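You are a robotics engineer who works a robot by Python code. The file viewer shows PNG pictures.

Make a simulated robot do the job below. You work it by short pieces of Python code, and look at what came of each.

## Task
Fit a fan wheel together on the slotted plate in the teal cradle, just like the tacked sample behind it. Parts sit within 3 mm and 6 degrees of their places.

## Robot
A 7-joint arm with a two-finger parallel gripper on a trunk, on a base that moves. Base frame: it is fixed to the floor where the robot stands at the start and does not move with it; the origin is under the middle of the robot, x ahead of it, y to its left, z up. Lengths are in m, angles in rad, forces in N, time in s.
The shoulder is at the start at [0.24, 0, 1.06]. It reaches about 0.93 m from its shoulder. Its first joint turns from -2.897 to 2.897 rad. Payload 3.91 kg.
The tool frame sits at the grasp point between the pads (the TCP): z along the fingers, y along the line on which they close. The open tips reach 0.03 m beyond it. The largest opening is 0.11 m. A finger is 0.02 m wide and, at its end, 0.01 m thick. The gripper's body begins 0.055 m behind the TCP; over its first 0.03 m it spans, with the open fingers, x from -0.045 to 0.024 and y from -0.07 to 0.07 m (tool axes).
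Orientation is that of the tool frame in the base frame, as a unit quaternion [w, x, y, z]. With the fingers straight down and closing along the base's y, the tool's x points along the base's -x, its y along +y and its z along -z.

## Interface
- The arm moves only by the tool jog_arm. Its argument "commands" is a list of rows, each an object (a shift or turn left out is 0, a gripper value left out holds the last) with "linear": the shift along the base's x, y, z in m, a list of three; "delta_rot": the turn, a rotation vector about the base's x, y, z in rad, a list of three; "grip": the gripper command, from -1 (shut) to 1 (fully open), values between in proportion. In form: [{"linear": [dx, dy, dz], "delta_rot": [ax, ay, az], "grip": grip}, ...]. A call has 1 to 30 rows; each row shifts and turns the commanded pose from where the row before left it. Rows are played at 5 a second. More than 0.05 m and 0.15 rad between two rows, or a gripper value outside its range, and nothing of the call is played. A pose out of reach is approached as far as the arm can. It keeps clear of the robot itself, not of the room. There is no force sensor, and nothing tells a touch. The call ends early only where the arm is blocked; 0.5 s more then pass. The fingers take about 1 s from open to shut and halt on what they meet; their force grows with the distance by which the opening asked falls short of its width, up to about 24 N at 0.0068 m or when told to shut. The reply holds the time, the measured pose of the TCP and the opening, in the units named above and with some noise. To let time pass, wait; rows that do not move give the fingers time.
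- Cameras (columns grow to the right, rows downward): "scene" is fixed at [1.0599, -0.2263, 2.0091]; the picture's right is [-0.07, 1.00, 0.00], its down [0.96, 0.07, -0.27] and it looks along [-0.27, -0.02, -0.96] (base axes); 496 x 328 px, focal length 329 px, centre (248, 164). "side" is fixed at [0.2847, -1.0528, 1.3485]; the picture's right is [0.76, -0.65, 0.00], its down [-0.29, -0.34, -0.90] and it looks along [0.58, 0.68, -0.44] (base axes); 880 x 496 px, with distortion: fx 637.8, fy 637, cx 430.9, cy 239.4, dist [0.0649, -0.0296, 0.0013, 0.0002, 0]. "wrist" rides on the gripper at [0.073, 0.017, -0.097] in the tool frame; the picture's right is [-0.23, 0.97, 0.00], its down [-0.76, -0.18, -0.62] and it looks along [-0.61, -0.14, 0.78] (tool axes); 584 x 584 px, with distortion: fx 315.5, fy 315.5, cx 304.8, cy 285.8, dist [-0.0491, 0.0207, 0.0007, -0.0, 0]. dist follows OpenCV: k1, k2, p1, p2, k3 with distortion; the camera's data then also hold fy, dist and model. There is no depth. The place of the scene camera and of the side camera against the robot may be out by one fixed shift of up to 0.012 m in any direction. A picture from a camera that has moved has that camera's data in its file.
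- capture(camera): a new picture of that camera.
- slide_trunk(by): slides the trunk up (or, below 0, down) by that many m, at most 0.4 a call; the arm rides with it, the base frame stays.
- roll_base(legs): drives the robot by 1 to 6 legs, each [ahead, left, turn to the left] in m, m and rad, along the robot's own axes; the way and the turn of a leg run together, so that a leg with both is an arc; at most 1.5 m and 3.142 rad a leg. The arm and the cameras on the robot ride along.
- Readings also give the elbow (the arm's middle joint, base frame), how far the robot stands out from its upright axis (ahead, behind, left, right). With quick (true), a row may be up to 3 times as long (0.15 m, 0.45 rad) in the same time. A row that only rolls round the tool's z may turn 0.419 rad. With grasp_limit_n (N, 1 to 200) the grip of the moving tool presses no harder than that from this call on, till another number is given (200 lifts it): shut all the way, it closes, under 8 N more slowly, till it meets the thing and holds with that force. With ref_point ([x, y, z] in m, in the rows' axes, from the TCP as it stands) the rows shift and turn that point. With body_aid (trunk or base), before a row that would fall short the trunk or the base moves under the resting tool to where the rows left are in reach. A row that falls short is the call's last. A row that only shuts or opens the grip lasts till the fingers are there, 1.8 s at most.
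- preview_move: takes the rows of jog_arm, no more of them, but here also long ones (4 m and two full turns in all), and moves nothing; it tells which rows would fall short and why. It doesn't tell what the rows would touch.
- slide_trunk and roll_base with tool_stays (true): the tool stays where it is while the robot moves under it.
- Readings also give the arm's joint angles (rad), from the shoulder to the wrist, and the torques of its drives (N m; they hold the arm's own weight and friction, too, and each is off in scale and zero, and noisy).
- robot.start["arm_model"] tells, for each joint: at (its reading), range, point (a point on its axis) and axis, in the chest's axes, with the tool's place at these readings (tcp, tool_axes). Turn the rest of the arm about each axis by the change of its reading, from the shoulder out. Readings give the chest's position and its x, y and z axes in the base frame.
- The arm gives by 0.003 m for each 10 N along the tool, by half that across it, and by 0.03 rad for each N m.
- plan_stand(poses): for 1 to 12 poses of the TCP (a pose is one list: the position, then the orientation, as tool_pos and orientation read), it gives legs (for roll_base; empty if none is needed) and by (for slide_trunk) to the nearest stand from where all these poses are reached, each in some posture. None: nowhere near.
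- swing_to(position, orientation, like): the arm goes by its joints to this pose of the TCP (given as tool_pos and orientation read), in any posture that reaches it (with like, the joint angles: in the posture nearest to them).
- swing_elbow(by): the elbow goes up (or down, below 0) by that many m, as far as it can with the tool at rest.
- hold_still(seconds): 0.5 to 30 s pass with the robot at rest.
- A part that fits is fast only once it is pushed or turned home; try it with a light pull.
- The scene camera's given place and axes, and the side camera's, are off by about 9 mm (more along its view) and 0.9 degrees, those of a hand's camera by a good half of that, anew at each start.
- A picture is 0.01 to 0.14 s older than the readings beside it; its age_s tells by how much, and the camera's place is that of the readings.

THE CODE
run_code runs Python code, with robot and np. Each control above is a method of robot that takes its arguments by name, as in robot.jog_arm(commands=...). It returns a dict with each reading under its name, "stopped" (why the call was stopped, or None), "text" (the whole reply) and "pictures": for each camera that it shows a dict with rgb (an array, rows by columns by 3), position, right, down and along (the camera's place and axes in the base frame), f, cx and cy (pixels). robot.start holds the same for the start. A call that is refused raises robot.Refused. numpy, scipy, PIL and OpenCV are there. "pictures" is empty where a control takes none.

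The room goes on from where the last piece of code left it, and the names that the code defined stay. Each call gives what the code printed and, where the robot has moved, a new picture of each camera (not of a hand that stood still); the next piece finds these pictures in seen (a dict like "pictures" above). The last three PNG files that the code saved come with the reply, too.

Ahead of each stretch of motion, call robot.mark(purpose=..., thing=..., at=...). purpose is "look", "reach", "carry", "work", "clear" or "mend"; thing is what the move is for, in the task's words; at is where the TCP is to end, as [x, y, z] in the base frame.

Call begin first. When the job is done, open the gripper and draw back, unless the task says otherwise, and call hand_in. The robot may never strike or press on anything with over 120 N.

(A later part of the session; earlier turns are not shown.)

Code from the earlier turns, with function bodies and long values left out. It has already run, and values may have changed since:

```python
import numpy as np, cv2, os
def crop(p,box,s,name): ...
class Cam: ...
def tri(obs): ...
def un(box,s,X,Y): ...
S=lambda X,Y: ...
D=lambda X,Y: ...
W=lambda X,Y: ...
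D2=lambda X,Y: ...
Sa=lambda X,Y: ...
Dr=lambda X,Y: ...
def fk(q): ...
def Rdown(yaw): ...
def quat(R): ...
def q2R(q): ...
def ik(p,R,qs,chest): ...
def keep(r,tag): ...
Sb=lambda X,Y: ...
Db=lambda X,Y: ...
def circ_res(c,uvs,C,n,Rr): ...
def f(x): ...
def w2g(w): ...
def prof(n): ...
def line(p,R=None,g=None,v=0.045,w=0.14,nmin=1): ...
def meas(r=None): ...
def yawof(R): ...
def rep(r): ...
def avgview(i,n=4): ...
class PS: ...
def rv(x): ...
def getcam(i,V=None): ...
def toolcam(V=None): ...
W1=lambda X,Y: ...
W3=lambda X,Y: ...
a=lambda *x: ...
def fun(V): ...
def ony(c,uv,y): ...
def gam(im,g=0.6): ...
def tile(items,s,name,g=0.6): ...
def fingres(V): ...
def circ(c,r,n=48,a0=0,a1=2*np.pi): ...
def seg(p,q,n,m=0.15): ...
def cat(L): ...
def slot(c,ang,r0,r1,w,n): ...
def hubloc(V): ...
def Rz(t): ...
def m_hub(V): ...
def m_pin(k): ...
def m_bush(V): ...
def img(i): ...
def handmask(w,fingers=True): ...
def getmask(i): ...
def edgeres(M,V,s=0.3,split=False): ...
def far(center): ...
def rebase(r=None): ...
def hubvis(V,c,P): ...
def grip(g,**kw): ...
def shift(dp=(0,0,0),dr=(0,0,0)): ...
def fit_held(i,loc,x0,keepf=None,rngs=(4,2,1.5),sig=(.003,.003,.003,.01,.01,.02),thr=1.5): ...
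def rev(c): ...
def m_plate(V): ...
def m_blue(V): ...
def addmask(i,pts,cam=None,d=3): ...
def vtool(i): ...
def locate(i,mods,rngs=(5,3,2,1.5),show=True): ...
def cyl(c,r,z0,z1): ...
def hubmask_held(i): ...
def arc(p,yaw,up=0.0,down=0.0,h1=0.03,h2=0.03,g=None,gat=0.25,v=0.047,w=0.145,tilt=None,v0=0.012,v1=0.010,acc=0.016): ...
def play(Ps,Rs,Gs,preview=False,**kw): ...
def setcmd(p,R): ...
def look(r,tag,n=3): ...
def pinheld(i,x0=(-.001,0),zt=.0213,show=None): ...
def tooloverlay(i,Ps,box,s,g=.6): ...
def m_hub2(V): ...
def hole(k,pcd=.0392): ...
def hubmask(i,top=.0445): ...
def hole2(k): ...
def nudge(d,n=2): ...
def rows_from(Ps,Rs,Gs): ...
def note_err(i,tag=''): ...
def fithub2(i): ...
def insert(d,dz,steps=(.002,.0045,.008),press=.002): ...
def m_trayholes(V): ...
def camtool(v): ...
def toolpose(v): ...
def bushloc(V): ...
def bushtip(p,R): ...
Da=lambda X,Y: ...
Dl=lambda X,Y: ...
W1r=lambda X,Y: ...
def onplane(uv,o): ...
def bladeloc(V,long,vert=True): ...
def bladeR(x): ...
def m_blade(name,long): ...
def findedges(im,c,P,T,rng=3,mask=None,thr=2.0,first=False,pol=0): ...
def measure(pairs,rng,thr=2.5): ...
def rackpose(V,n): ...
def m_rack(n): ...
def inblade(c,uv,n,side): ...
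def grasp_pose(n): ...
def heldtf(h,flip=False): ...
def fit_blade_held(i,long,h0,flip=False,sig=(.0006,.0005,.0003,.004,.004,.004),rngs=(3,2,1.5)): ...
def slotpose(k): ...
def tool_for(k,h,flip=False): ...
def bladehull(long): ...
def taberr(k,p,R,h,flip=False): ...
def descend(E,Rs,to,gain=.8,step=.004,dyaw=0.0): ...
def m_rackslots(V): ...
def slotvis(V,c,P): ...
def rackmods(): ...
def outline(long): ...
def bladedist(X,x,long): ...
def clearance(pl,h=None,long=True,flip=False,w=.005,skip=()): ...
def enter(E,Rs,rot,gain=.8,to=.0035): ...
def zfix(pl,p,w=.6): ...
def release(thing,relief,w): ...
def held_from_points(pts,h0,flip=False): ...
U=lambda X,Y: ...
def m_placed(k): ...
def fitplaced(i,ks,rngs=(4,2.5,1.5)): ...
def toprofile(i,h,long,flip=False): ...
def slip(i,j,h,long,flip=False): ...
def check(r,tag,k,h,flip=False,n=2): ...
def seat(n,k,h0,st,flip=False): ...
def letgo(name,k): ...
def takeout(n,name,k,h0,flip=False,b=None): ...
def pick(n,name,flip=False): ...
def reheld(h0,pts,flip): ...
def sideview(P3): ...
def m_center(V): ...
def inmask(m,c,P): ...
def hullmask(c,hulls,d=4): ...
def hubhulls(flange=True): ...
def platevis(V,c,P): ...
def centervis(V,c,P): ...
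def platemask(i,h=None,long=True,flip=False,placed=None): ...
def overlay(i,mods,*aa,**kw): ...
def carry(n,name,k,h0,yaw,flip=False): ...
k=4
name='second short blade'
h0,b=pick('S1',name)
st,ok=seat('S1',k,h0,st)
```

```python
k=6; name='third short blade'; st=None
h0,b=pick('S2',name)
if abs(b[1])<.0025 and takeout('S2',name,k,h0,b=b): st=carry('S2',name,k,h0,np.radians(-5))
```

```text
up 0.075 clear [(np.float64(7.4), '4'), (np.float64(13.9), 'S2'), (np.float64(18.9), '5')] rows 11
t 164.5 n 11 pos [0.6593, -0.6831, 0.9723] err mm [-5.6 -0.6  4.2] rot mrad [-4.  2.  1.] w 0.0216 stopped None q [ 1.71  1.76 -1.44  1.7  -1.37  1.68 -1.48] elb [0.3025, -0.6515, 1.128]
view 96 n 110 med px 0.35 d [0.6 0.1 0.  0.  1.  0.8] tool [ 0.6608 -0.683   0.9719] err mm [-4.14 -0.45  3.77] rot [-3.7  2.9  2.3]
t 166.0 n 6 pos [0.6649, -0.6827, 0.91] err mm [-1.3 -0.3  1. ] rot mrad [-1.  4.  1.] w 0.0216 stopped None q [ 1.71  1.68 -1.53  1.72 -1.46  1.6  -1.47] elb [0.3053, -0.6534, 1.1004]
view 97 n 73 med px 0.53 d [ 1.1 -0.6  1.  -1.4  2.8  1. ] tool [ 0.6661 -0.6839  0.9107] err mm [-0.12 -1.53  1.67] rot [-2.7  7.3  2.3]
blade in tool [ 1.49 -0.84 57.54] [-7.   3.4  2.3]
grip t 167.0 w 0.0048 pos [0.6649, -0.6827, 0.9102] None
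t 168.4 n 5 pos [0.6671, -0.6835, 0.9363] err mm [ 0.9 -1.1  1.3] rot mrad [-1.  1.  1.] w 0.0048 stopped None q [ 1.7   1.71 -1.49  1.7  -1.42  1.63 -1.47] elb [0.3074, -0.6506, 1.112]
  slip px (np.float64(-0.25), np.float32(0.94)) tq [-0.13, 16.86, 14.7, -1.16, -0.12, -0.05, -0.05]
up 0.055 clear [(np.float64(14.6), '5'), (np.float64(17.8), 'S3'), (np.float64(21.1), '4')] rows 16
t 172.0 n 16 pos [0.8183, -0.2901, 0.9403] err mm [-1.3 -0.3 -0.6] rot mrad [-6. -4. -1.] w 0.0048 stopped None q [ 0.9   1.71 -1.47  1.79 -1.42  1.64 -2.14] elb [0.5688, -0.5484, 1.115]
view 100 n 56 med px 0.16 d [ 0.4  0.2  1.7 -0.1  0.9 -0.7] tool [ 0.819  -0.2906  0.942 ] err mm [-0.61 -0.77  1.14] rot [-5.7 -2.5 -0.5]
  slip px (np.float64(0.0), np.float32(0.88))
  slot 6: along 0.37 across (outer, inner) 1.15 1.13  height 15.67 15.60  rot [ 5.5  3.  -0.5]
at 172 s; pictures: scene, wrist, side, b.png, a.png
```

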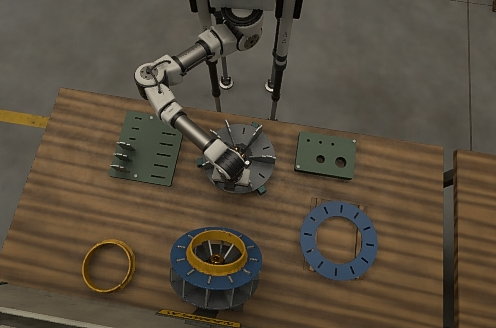

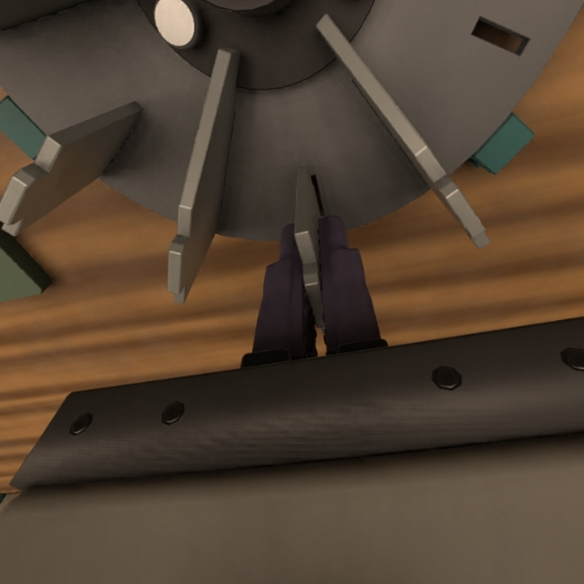

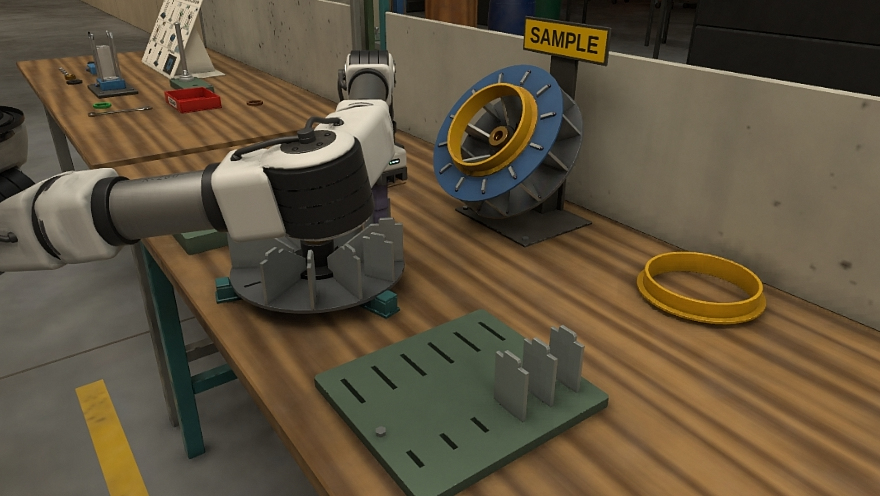

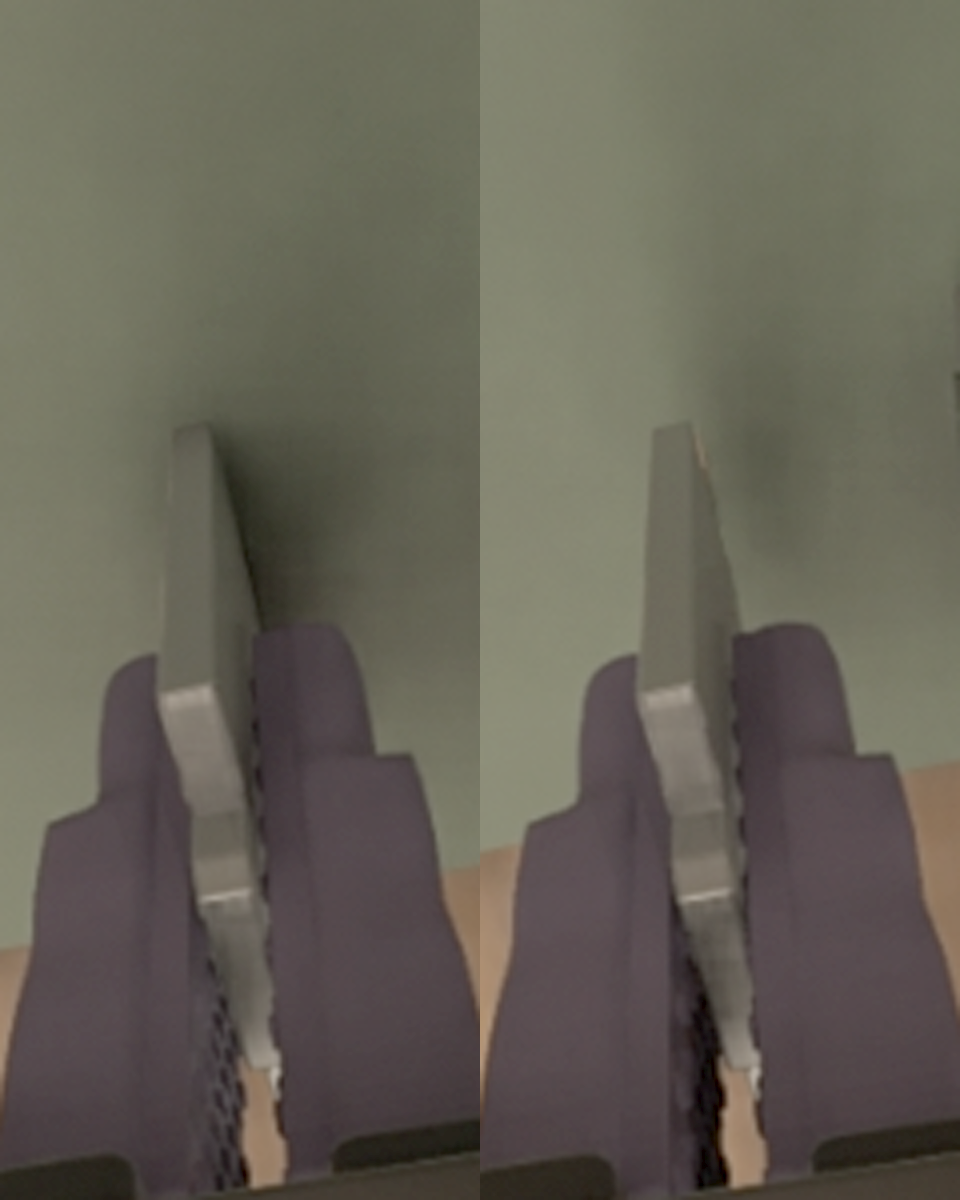

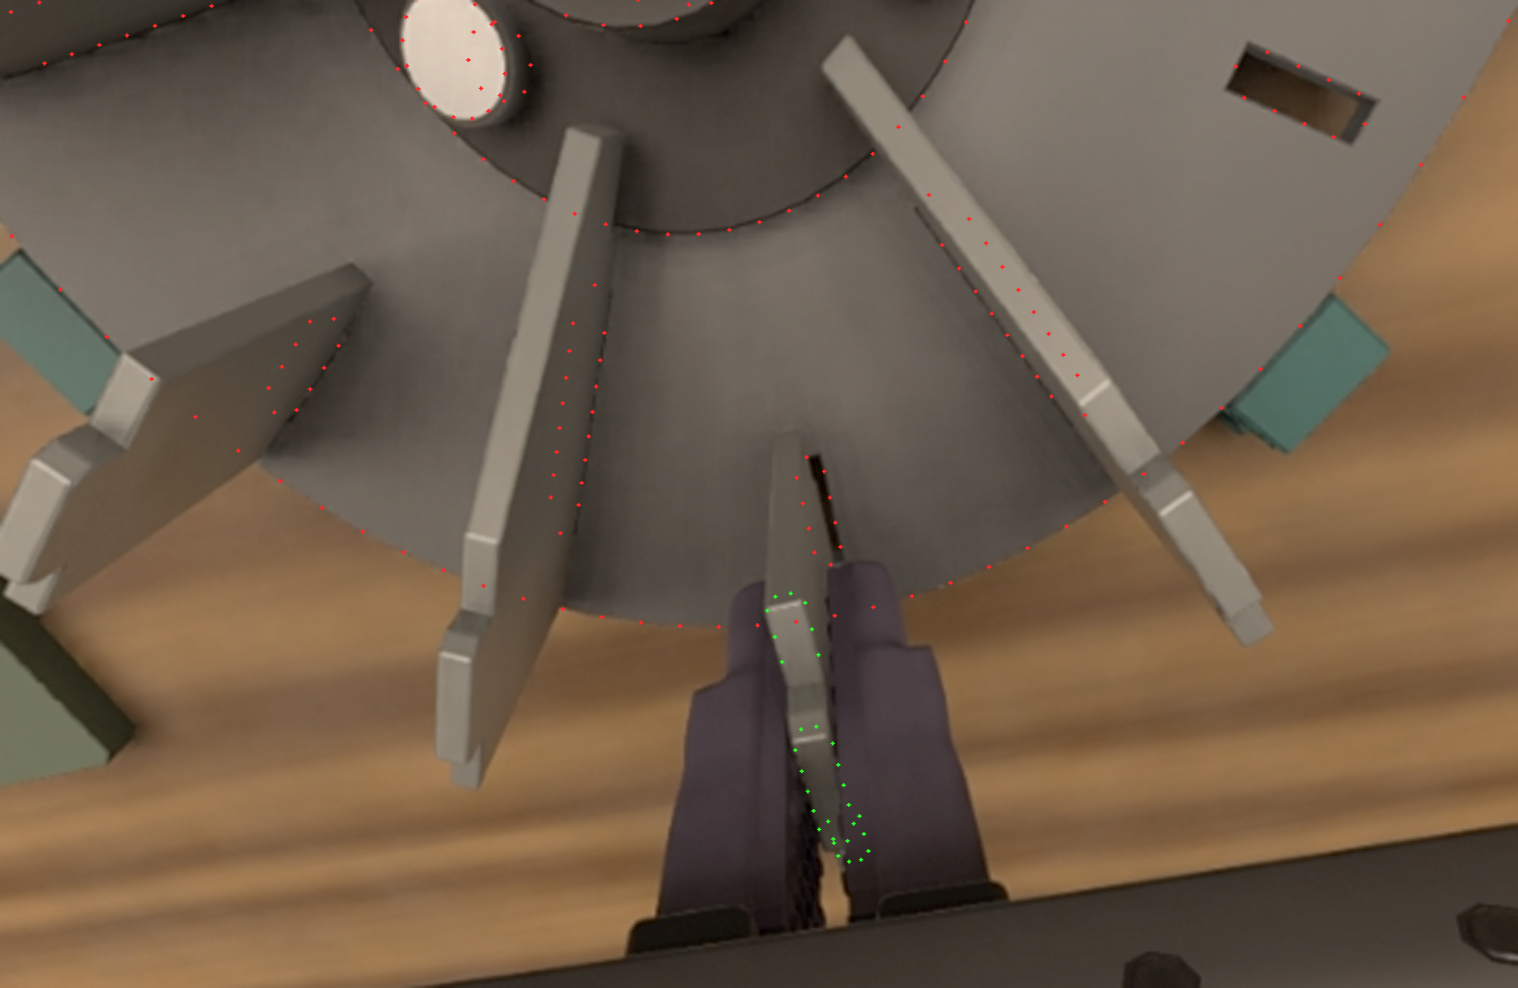

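```python
h0[0]-=.0006; i,p,R=st[:3]; st=(i,p,R)+taberr(k,p,R,h0)
st,ok=seat('S2',k,h0,st); print(ok)
if ok: letgo(name,k)
```

```text
slot 6: along -0.23 across (outer, inner) 1.15 1.13  height 15.68 15.60  rot [ 5.5  3.  -0.5]
t 173.1 n 4 pos [0.8193, -0.2895, 0.9301] err mm [-0.2 -0.5  0.7] rot mrad [-2. -3. -1.] w 0.0048 stopped None q [ 0.9   1.7  -1.48  1.79 -1.43  1.62 -2.14] elb [0.5698, -0.5523, 1.1108]
view 101 n 56 med px 0.15 d [ 0.2 -0.4  0.4  0.4 -0.  -1.4] tool [ 0.819  -0.29    0.9308] err mm [-0.55 -0.97  1.35] rot [-2.1 -3.  -2.1]
  slip px (np.float64(0.0), np.float32(0.84)) tq [1.7, 15.6, 13.51, -1.2, -0.39, 0.25, -0.07]
  slot 6: along -0.17 across (outer, inner) 0.40 0.35  height 4.44 4.36  rot [ 1.9  3.2 -2.1]
t 173.6 n 2 pos [0.8178, -0.2897, 0.9259] err mm [-1.7 -0.9  2.9] rot mrad [ 0. -3. -1.] w 0.0048 stopped None q [ 0.9   1.69 -1.49  1.79 -1.44  1.62 -2.14] elb [0.571, -0.5501, 1.105]
view 102 n 51 med px 0.14 d [ 0.8 -0.4  0.2 -0.7 -0.8 -1.3] tool [ 0.8192 -0.2903  0.9261] err mm [-0.22 -1.41  3.07] rot [-0.7 -2.5 -1.5]
  slip px (np.float64(-0.25), np.float32(0.82)) tq [1.87, 14.03, 10.43, -1.64, -0.51, 0.38, -0.05]
  slot 6: along -0.43 across (outer, inner) 0.54 0.50  height -0.24 -0.31  rot [ 0.5  2.6 -1.5]
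True
grip t 174.6 w 0.022 pos [0.8177, -0.2919, 0.9237] None
view 103 n 46 med px 0.15 d [ 0.8 -0.7 -0.4 -0.4 -0.7 -2.1] tool [ 0.8192 -0.2919  0.9234] err mm [-0.23 -3.06  0.31] rot [ 0.1 -2.9 -2.3]
blade 6 [-0.5  0.  -0.4 -9.8 -3.  -3.9] 16
at 175 s; pictures: scene, wrist, side, c.png
```

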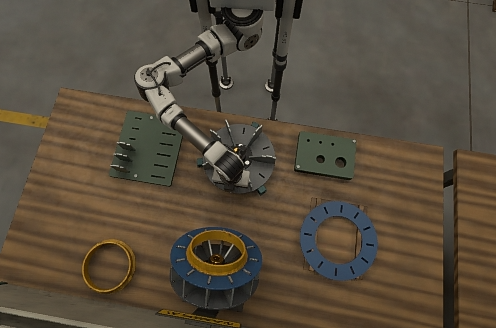

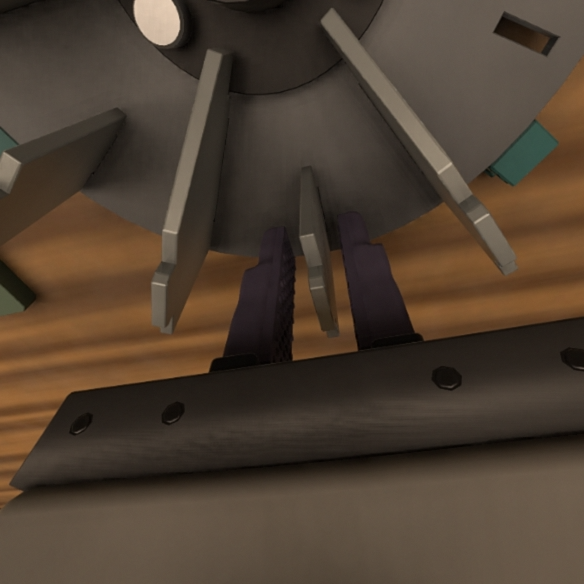

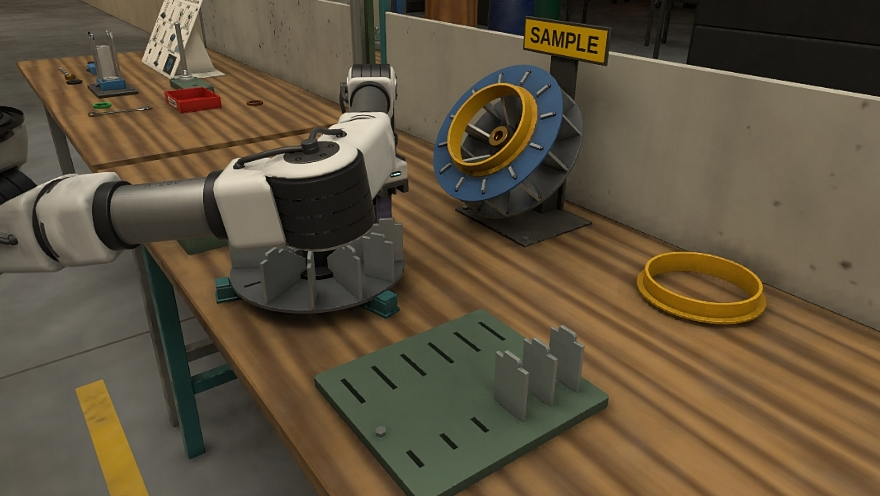

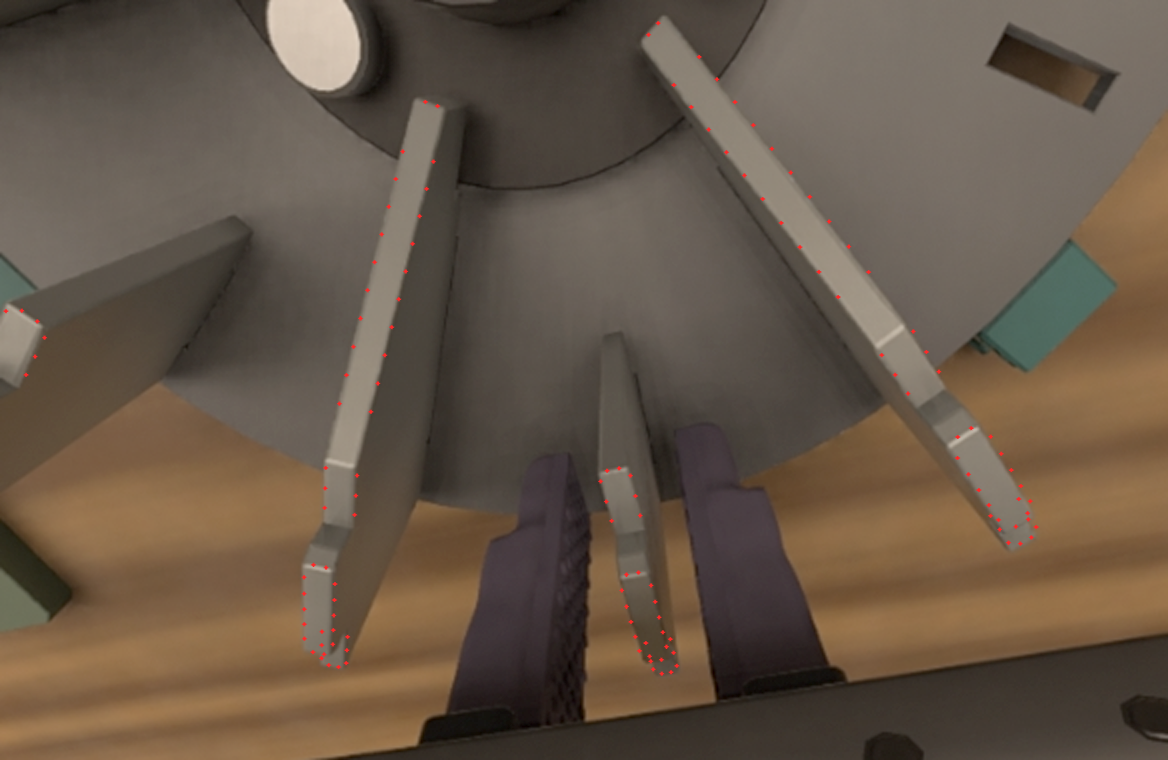

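```python
k=0; name='fourth short blade'; st=None
h0,b=pick('S3',name)
if abs(b[1])<.0025 and takeout('S3',name,k,h0,b=b): st=carry('S3',name,k,h0,np.radians(-185))
```

```text
up 0.075 clear [(np.float64(7.0), '6'), (np.float64(13.9), 'S3'), (np.float64(19.7), '7')] rows 15
t 178.0 n 15 pos [0.7055, -0.6864, 0.9679] err mm [-1.3 -0.1 -0.2] rot mrad [-4.  4.  1.] w 0.022 stopped None q [ 1.58  1.77 -1.48  1.56 -1.38  1.67 -1.49] elb [0.3495, -0.6491, 1.1307]
view 104 n 108 med px 0.36 d [ 0.4 -0.7  0.9  3.9 -0.3  2.3] tool [ 0.7072 -0.6862  0.9691] err mm [0.43 0.07 0.95] rot [1.2 4.6 2.4]
t 179.5 n 6 pos [0.7061, -0.6867, 0.9098] err mm [-0.5 -0.4 -0.1] rot mrad [-4.  4.  1.] w 0.022 stopped None q [ 1.59  1.7  -1.55  1.59 -1.45  1.59 -1.48] elb [0.3475, -0.6513, 1.1055]
view 105 n 80 med px 0.45 d [-0.3 -0.8 -0.9 -0.4  2.3  1.5] tool [ 0.7067 -0.6877  0.9096] err mm [ 0.03 -1.32 -0.29] rot [-4.5  5.   2.6]
blade in tool [ 1.63  0.24 56.42] [-4.5  5.   2.6]
grip t 180.3 w 0.0049 pos [0.706, -0.6867, 0.9098] None
t 181.8 n 5 pos [0.7068, -0.6864, 0.9364] err mm [ 0.2 -0.1  0.5] rot mrad [-7.  5.  1.] w 0.0049 stopped None q [ 1.59  1.73 -1.52  1.58 -1.42  1.62 -1.48] elb [0.3475, -0.6464, 1.1179]
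  slip px (np.float64(0.0), np.float32(0.94)) tq [0.33, 17.42, 14.83, -1.67, -0.01, 0.02, -0.05]
up 0.055 clear [(np.float64(14.9), '1'), (np.float64(19.1), 'S4'), (np.float64(21.4), '2')] rows 16
t 185.3 n 16 pos [0.6051, -0.2727, 0.9409] err mm [-0.6 -2.5  1.1] rot mrad [ 2. -1. -1.] w 0.0049 stopped None q [ 1.23  1.86 -1.36  2.48 -1.22  1.47  1.36] elb [0.4687, -0.6079, 1.17]
view 108 n 64 med px 0.1 d [-0.3 -0.5  0.1 -0.4  1.   0.5] tool [ 0.6057 -0.2732  0.9411] err mm [ 0.05 -3.01  1.38] rot [1.8 1.4 0.4]
  slip px (np.float64(-0.75), np.float32(0.77))
  slot 0: along 0.24 across (outer, inner) -2.90 -2.89  height 15.89 15.85  rot [1.7 1.6 0.4]
at 185 s; pictures: scene, wrist, side, b.png, a.png
```

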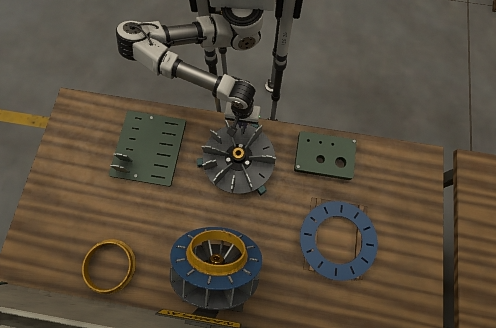

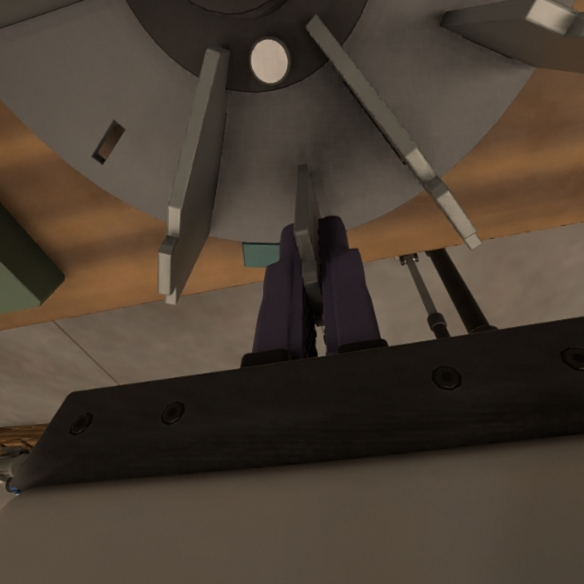

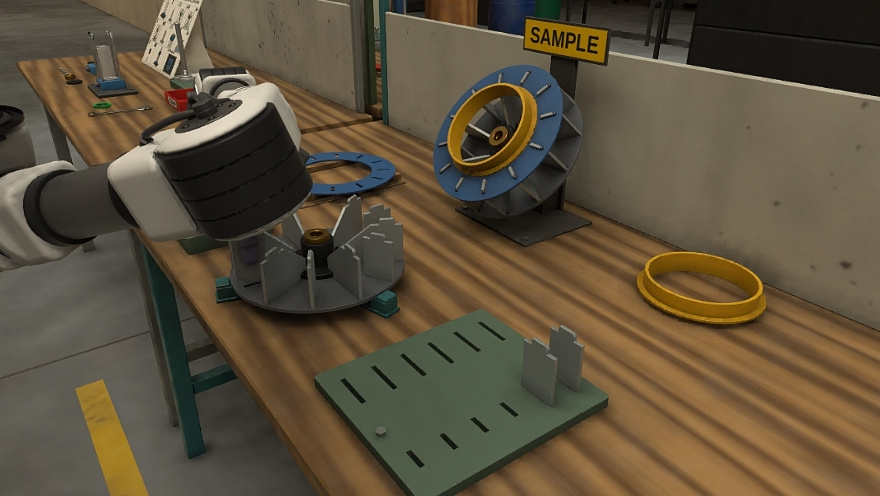

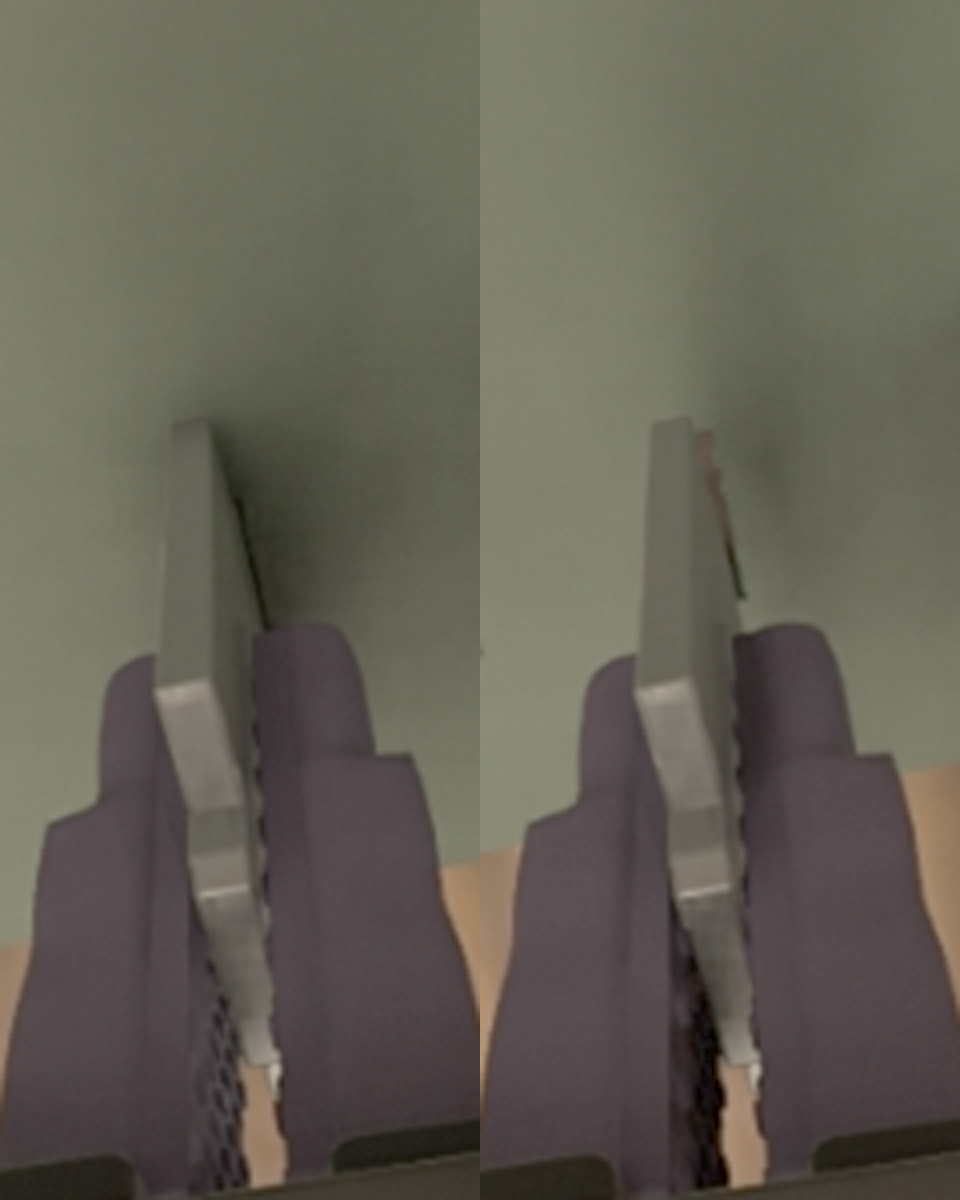

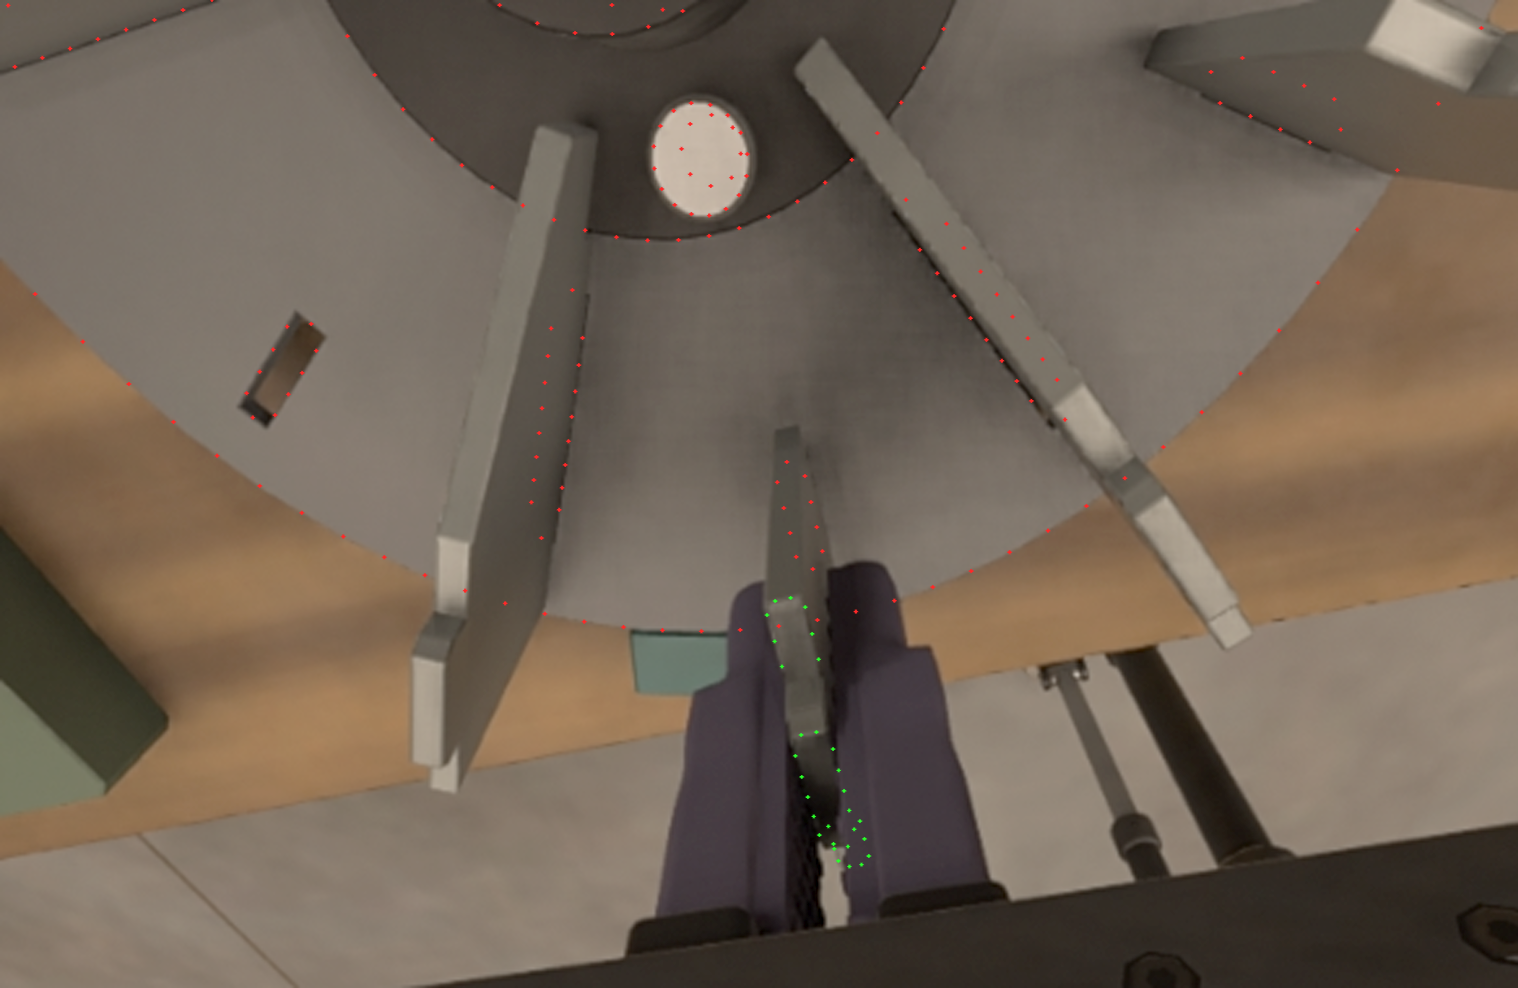

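```python
def finish(n,name,k,h0,st,flip=False):
    i,p,R,E,rot,Rs=st
    if np.abs(E[:2]).max()>.0017:
        r=play(*descend(E,Rs,.0095,gain=.8,step=.003)); st=check(r,n+'near',k,h0,flip); note_err(st[0],'near')
        if np.abs(st[3][:2]).max()>.0017: print('still off'); return st,False
    st,ok=seat(n,k,h0,st,flip); print(ok)
    if ok: letgo(name,k)
    return st,ok
st,ok=finish('S3',name,k,h0,st)
```

```text
t 186.5 n 3 pos [0.605, -0.2677, 0.9336] err mm [-0.7  0.2  0.2] rot mrad [ 2. -1. -1.] w 0.0049 stopped None q [ 1.21  1.86 -1.38  2.48 -1.24  1.46  1.37] elb [0.475, -0.6007, 1.1692]
view 109 n 63 med px 0.11 d [ 0.3 -0.8  0.6 -0.6  1.5  1.6] tool [ 0.6068 -0.2691  0.9345] err mm [ 1.09 -1.22  1.15] rot [1.2 0.7 0.7]
  slip px (np.float64(-0.5), np.float32(0.82)) tq [0.41, 10.16, 10.32, -2.74, -0.12, -0.09, 0.02]
  slot 0: along 0.96 across (outer, inner) 1.26 1.28  height 9.28 9.26  rot [1.1 0.8 0.7]
t 187.6 n 3 pos [0.6049, -0.2696, 0.9291] err mm [-0.1 -0.9  0.8] rot mrad [ 2. -1. -1.] w 0.0049 stopped None q [ 1.21  1.86 -1.39  2.49 -1.25  1.45  1.38] elb [0.4708, -0.6046, 1.1698]
view 110 n 61 med px 0.12 d [-0.1  0.1  0.5 -1.3  1.1  1. ] tool [ 0.6052 -0.2699  0.93  ] err mm [ 0.18 -1.28  1.72] rot [-0.2  0.2  1.1]
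  slip px (np.float64(-0.5), np.float32(0.76)) tq [0.12, 9.84, 10.06, -2.18, -0.09, -0.12, -0.1]
  slot 0: along -0.53 across (outer, inner) 0.21 0.24  height 4.76 4.76  rot [-0.2  0.2  1.1]
t 188.3 n 2 pos [0.604, -0.2694, 0.924] err mm [-1.2 -0.6  2.2] rot mrad [ 2. -1. -1.] w 0.0049 stopped None q [ 1.21  1.85 -1.41  2.49 -1.27  1.44  1.38] elb [0.4732, -0.6036, 1.1675]
view 111 n 59 med px 0.13 d [ 0.1 -0.4  0.8 -0.2  1.   0.8] tool [ 0.6052 -0.27    0.9254] err mm [-0.02 -1.17  3.66] rot [1.2 0.2 1. ]
  slip px (np.float64(-0.75), np.float32(0.71)) tq [-0.51, 9.52, 7.59, -1.27, 0.1, -0.17, -0.07]
  slot 0: along -0.48 across (outer, inner) 0.27 0.29  height 0.18 0.17  rot [1.2 0.3 1. ]
True
grip t 188.8 w 0.0218 pos [0.6035, -0.2695, 0.9227] None
view 112 n 58 med px 0.11 d [ 0.4  0.2  0.6 -0.8  0.2  0.6] tool [ 0.6052 -0.2698  0.9225] err mm [-0.05 -0.98  0.74] rot [ 0.8 -0.4  0.9]
blade 0 [ -0.6  -0.2  -0.3 -10.8   0.    6.8] 22
at 189 s; pictures: scene, wrist, side, c.png
```

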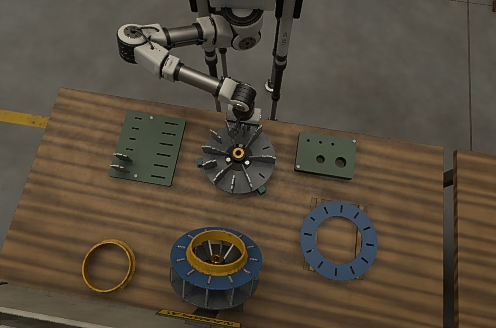

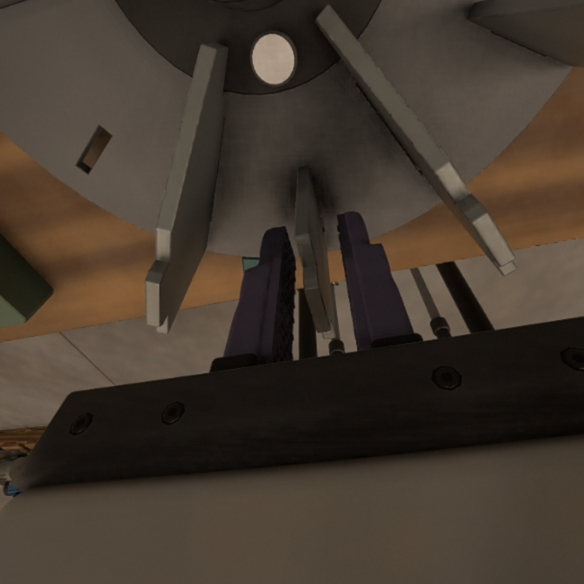

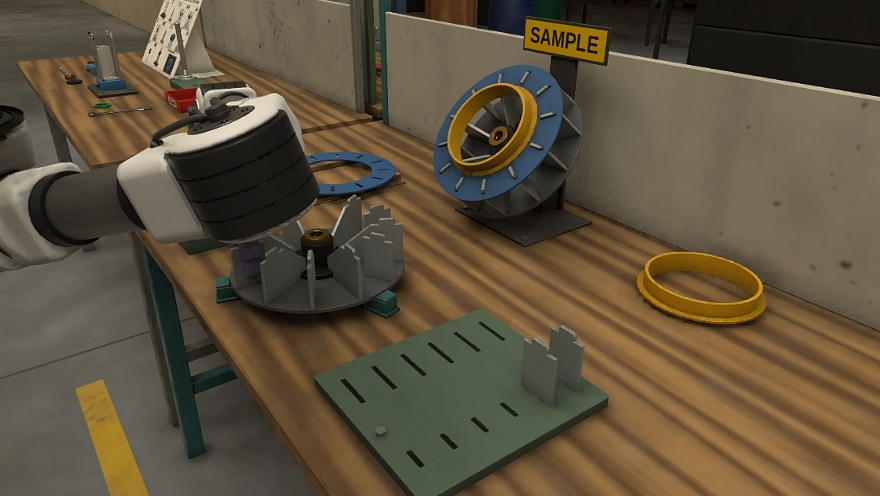

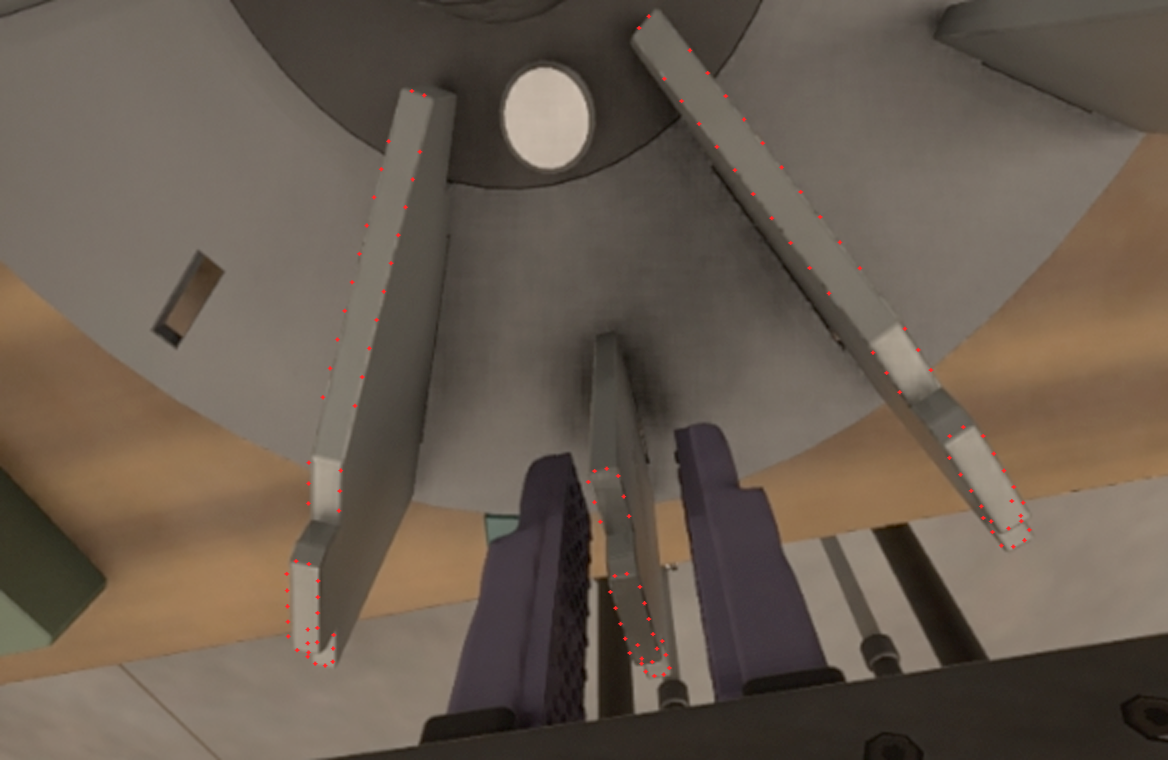

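```python
k=10; name='fifth short blade'; st=None
h0,b=pick('S4',name)
if abs(b[1])<.0025 and takeout('S4',name,k,h0,b=b): st=carry('S4',name,k,h0,np.radians(-245))
```

```text
up 0.075 clear [(np.float64(7.1), '0'), (np.float64(13.9), 'S4'), (np.float64(19.7), '11')] rows 15
t 192.3 n 15 pos [0.7488, -0.6924, 0.97] err mm [ 0.2 -2.3  1.9] rot mrad [-1.  4.  1.] w 0.0218 stopped None q [ 1.45  1.71 -1.44  1.39 -1.46  1.73 -1.52] elb [0.3976, -0.6444, 1.1143]
view 113 n 84 med px 0.24 d [ 0.5  0.3  0.3  0.6 -2.5  2.5] tool [ 0.7507 -0.692   0.9691] err mm [ 2.11 -1.88  0.94] rot [-0.5  2.5  2.9]
t 193.8 n 6 pos [0.7471, -0.6903, 0.91] err mm [-0.9 -0.8  0.1] rot mrad [-3.  3. -2.] w 0.0218 stopped None q [ 1.47  1.63 -1.5   1.45 -1.52  1.65 -1.5 ] elb [0.3907, -0.6482, 1.0851]
view 114 n 79 med px 0.27 d [ 0.5 -0.7  1.5 -1.4  0.1  2.4] tool [ 0.7481 -0.6908  0.911 ] err mm [ 0.13 -1.26  1.15] rot [-4.   3.4  1.2]
blade in tool [ 0.98  0.62 57.86] [-3.   4.2  1.2]
grip t 194.8 w 0.0048 pos [0.7474, -0.6903, 0.91] None
t 196.2 n 5 pos [0.7473, -0.689, 0.9374] err mm [-0.7  0.5  1.5] rot mrad [-3.  3.  1.] w 0.0048 stopped None q [ 1.47  1.67 -1.47  1.44 -1.49  1.69 -1.5 ] elb [0.3907, -0.6475, 1.1002]
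  slip px (np.float64(0.0), np.float32(0.94)) tq [0.12, 18.6, 14.36, -1.33, -0.06, 0.01, -0.08]
up 0.045 clear [(np.float64(13.6), '3'), (np.float64(19.7), 'S5'), (np.float64(21.7), '2')] rows 23
t 201.2 n 23 pos [0.6677, -0.184, 0.9413] err mm [-0.2 -1.   0.1] rot mrad [ 6. -1. -0.] w 0.0048 stopped None q [ 0.87  1.89 -1.46  2.25 -1.25  1.44  2.52] elb [0.5647, -0.535, 1.1762]
view 117 n 63 med px 0.11 d [-0.1 -0.3 -0.3  0.5  0.7  0.2] tool [ 0.6678 -0.1848  0.9418] err mm [-0.08 -1.78  0.57] rot [ 7.5 -2.  -0. ]
  slip px (np.float64(-9.0), np.float32(0.57))
  slot 10: along 1.23 across (outer, inner) -0.54 -0.54  height 15.14 15.00  rot [ 4.9  5.9 -0. ]
at 201 s; pictures: scene, wrist, side, b.png, a.png
```

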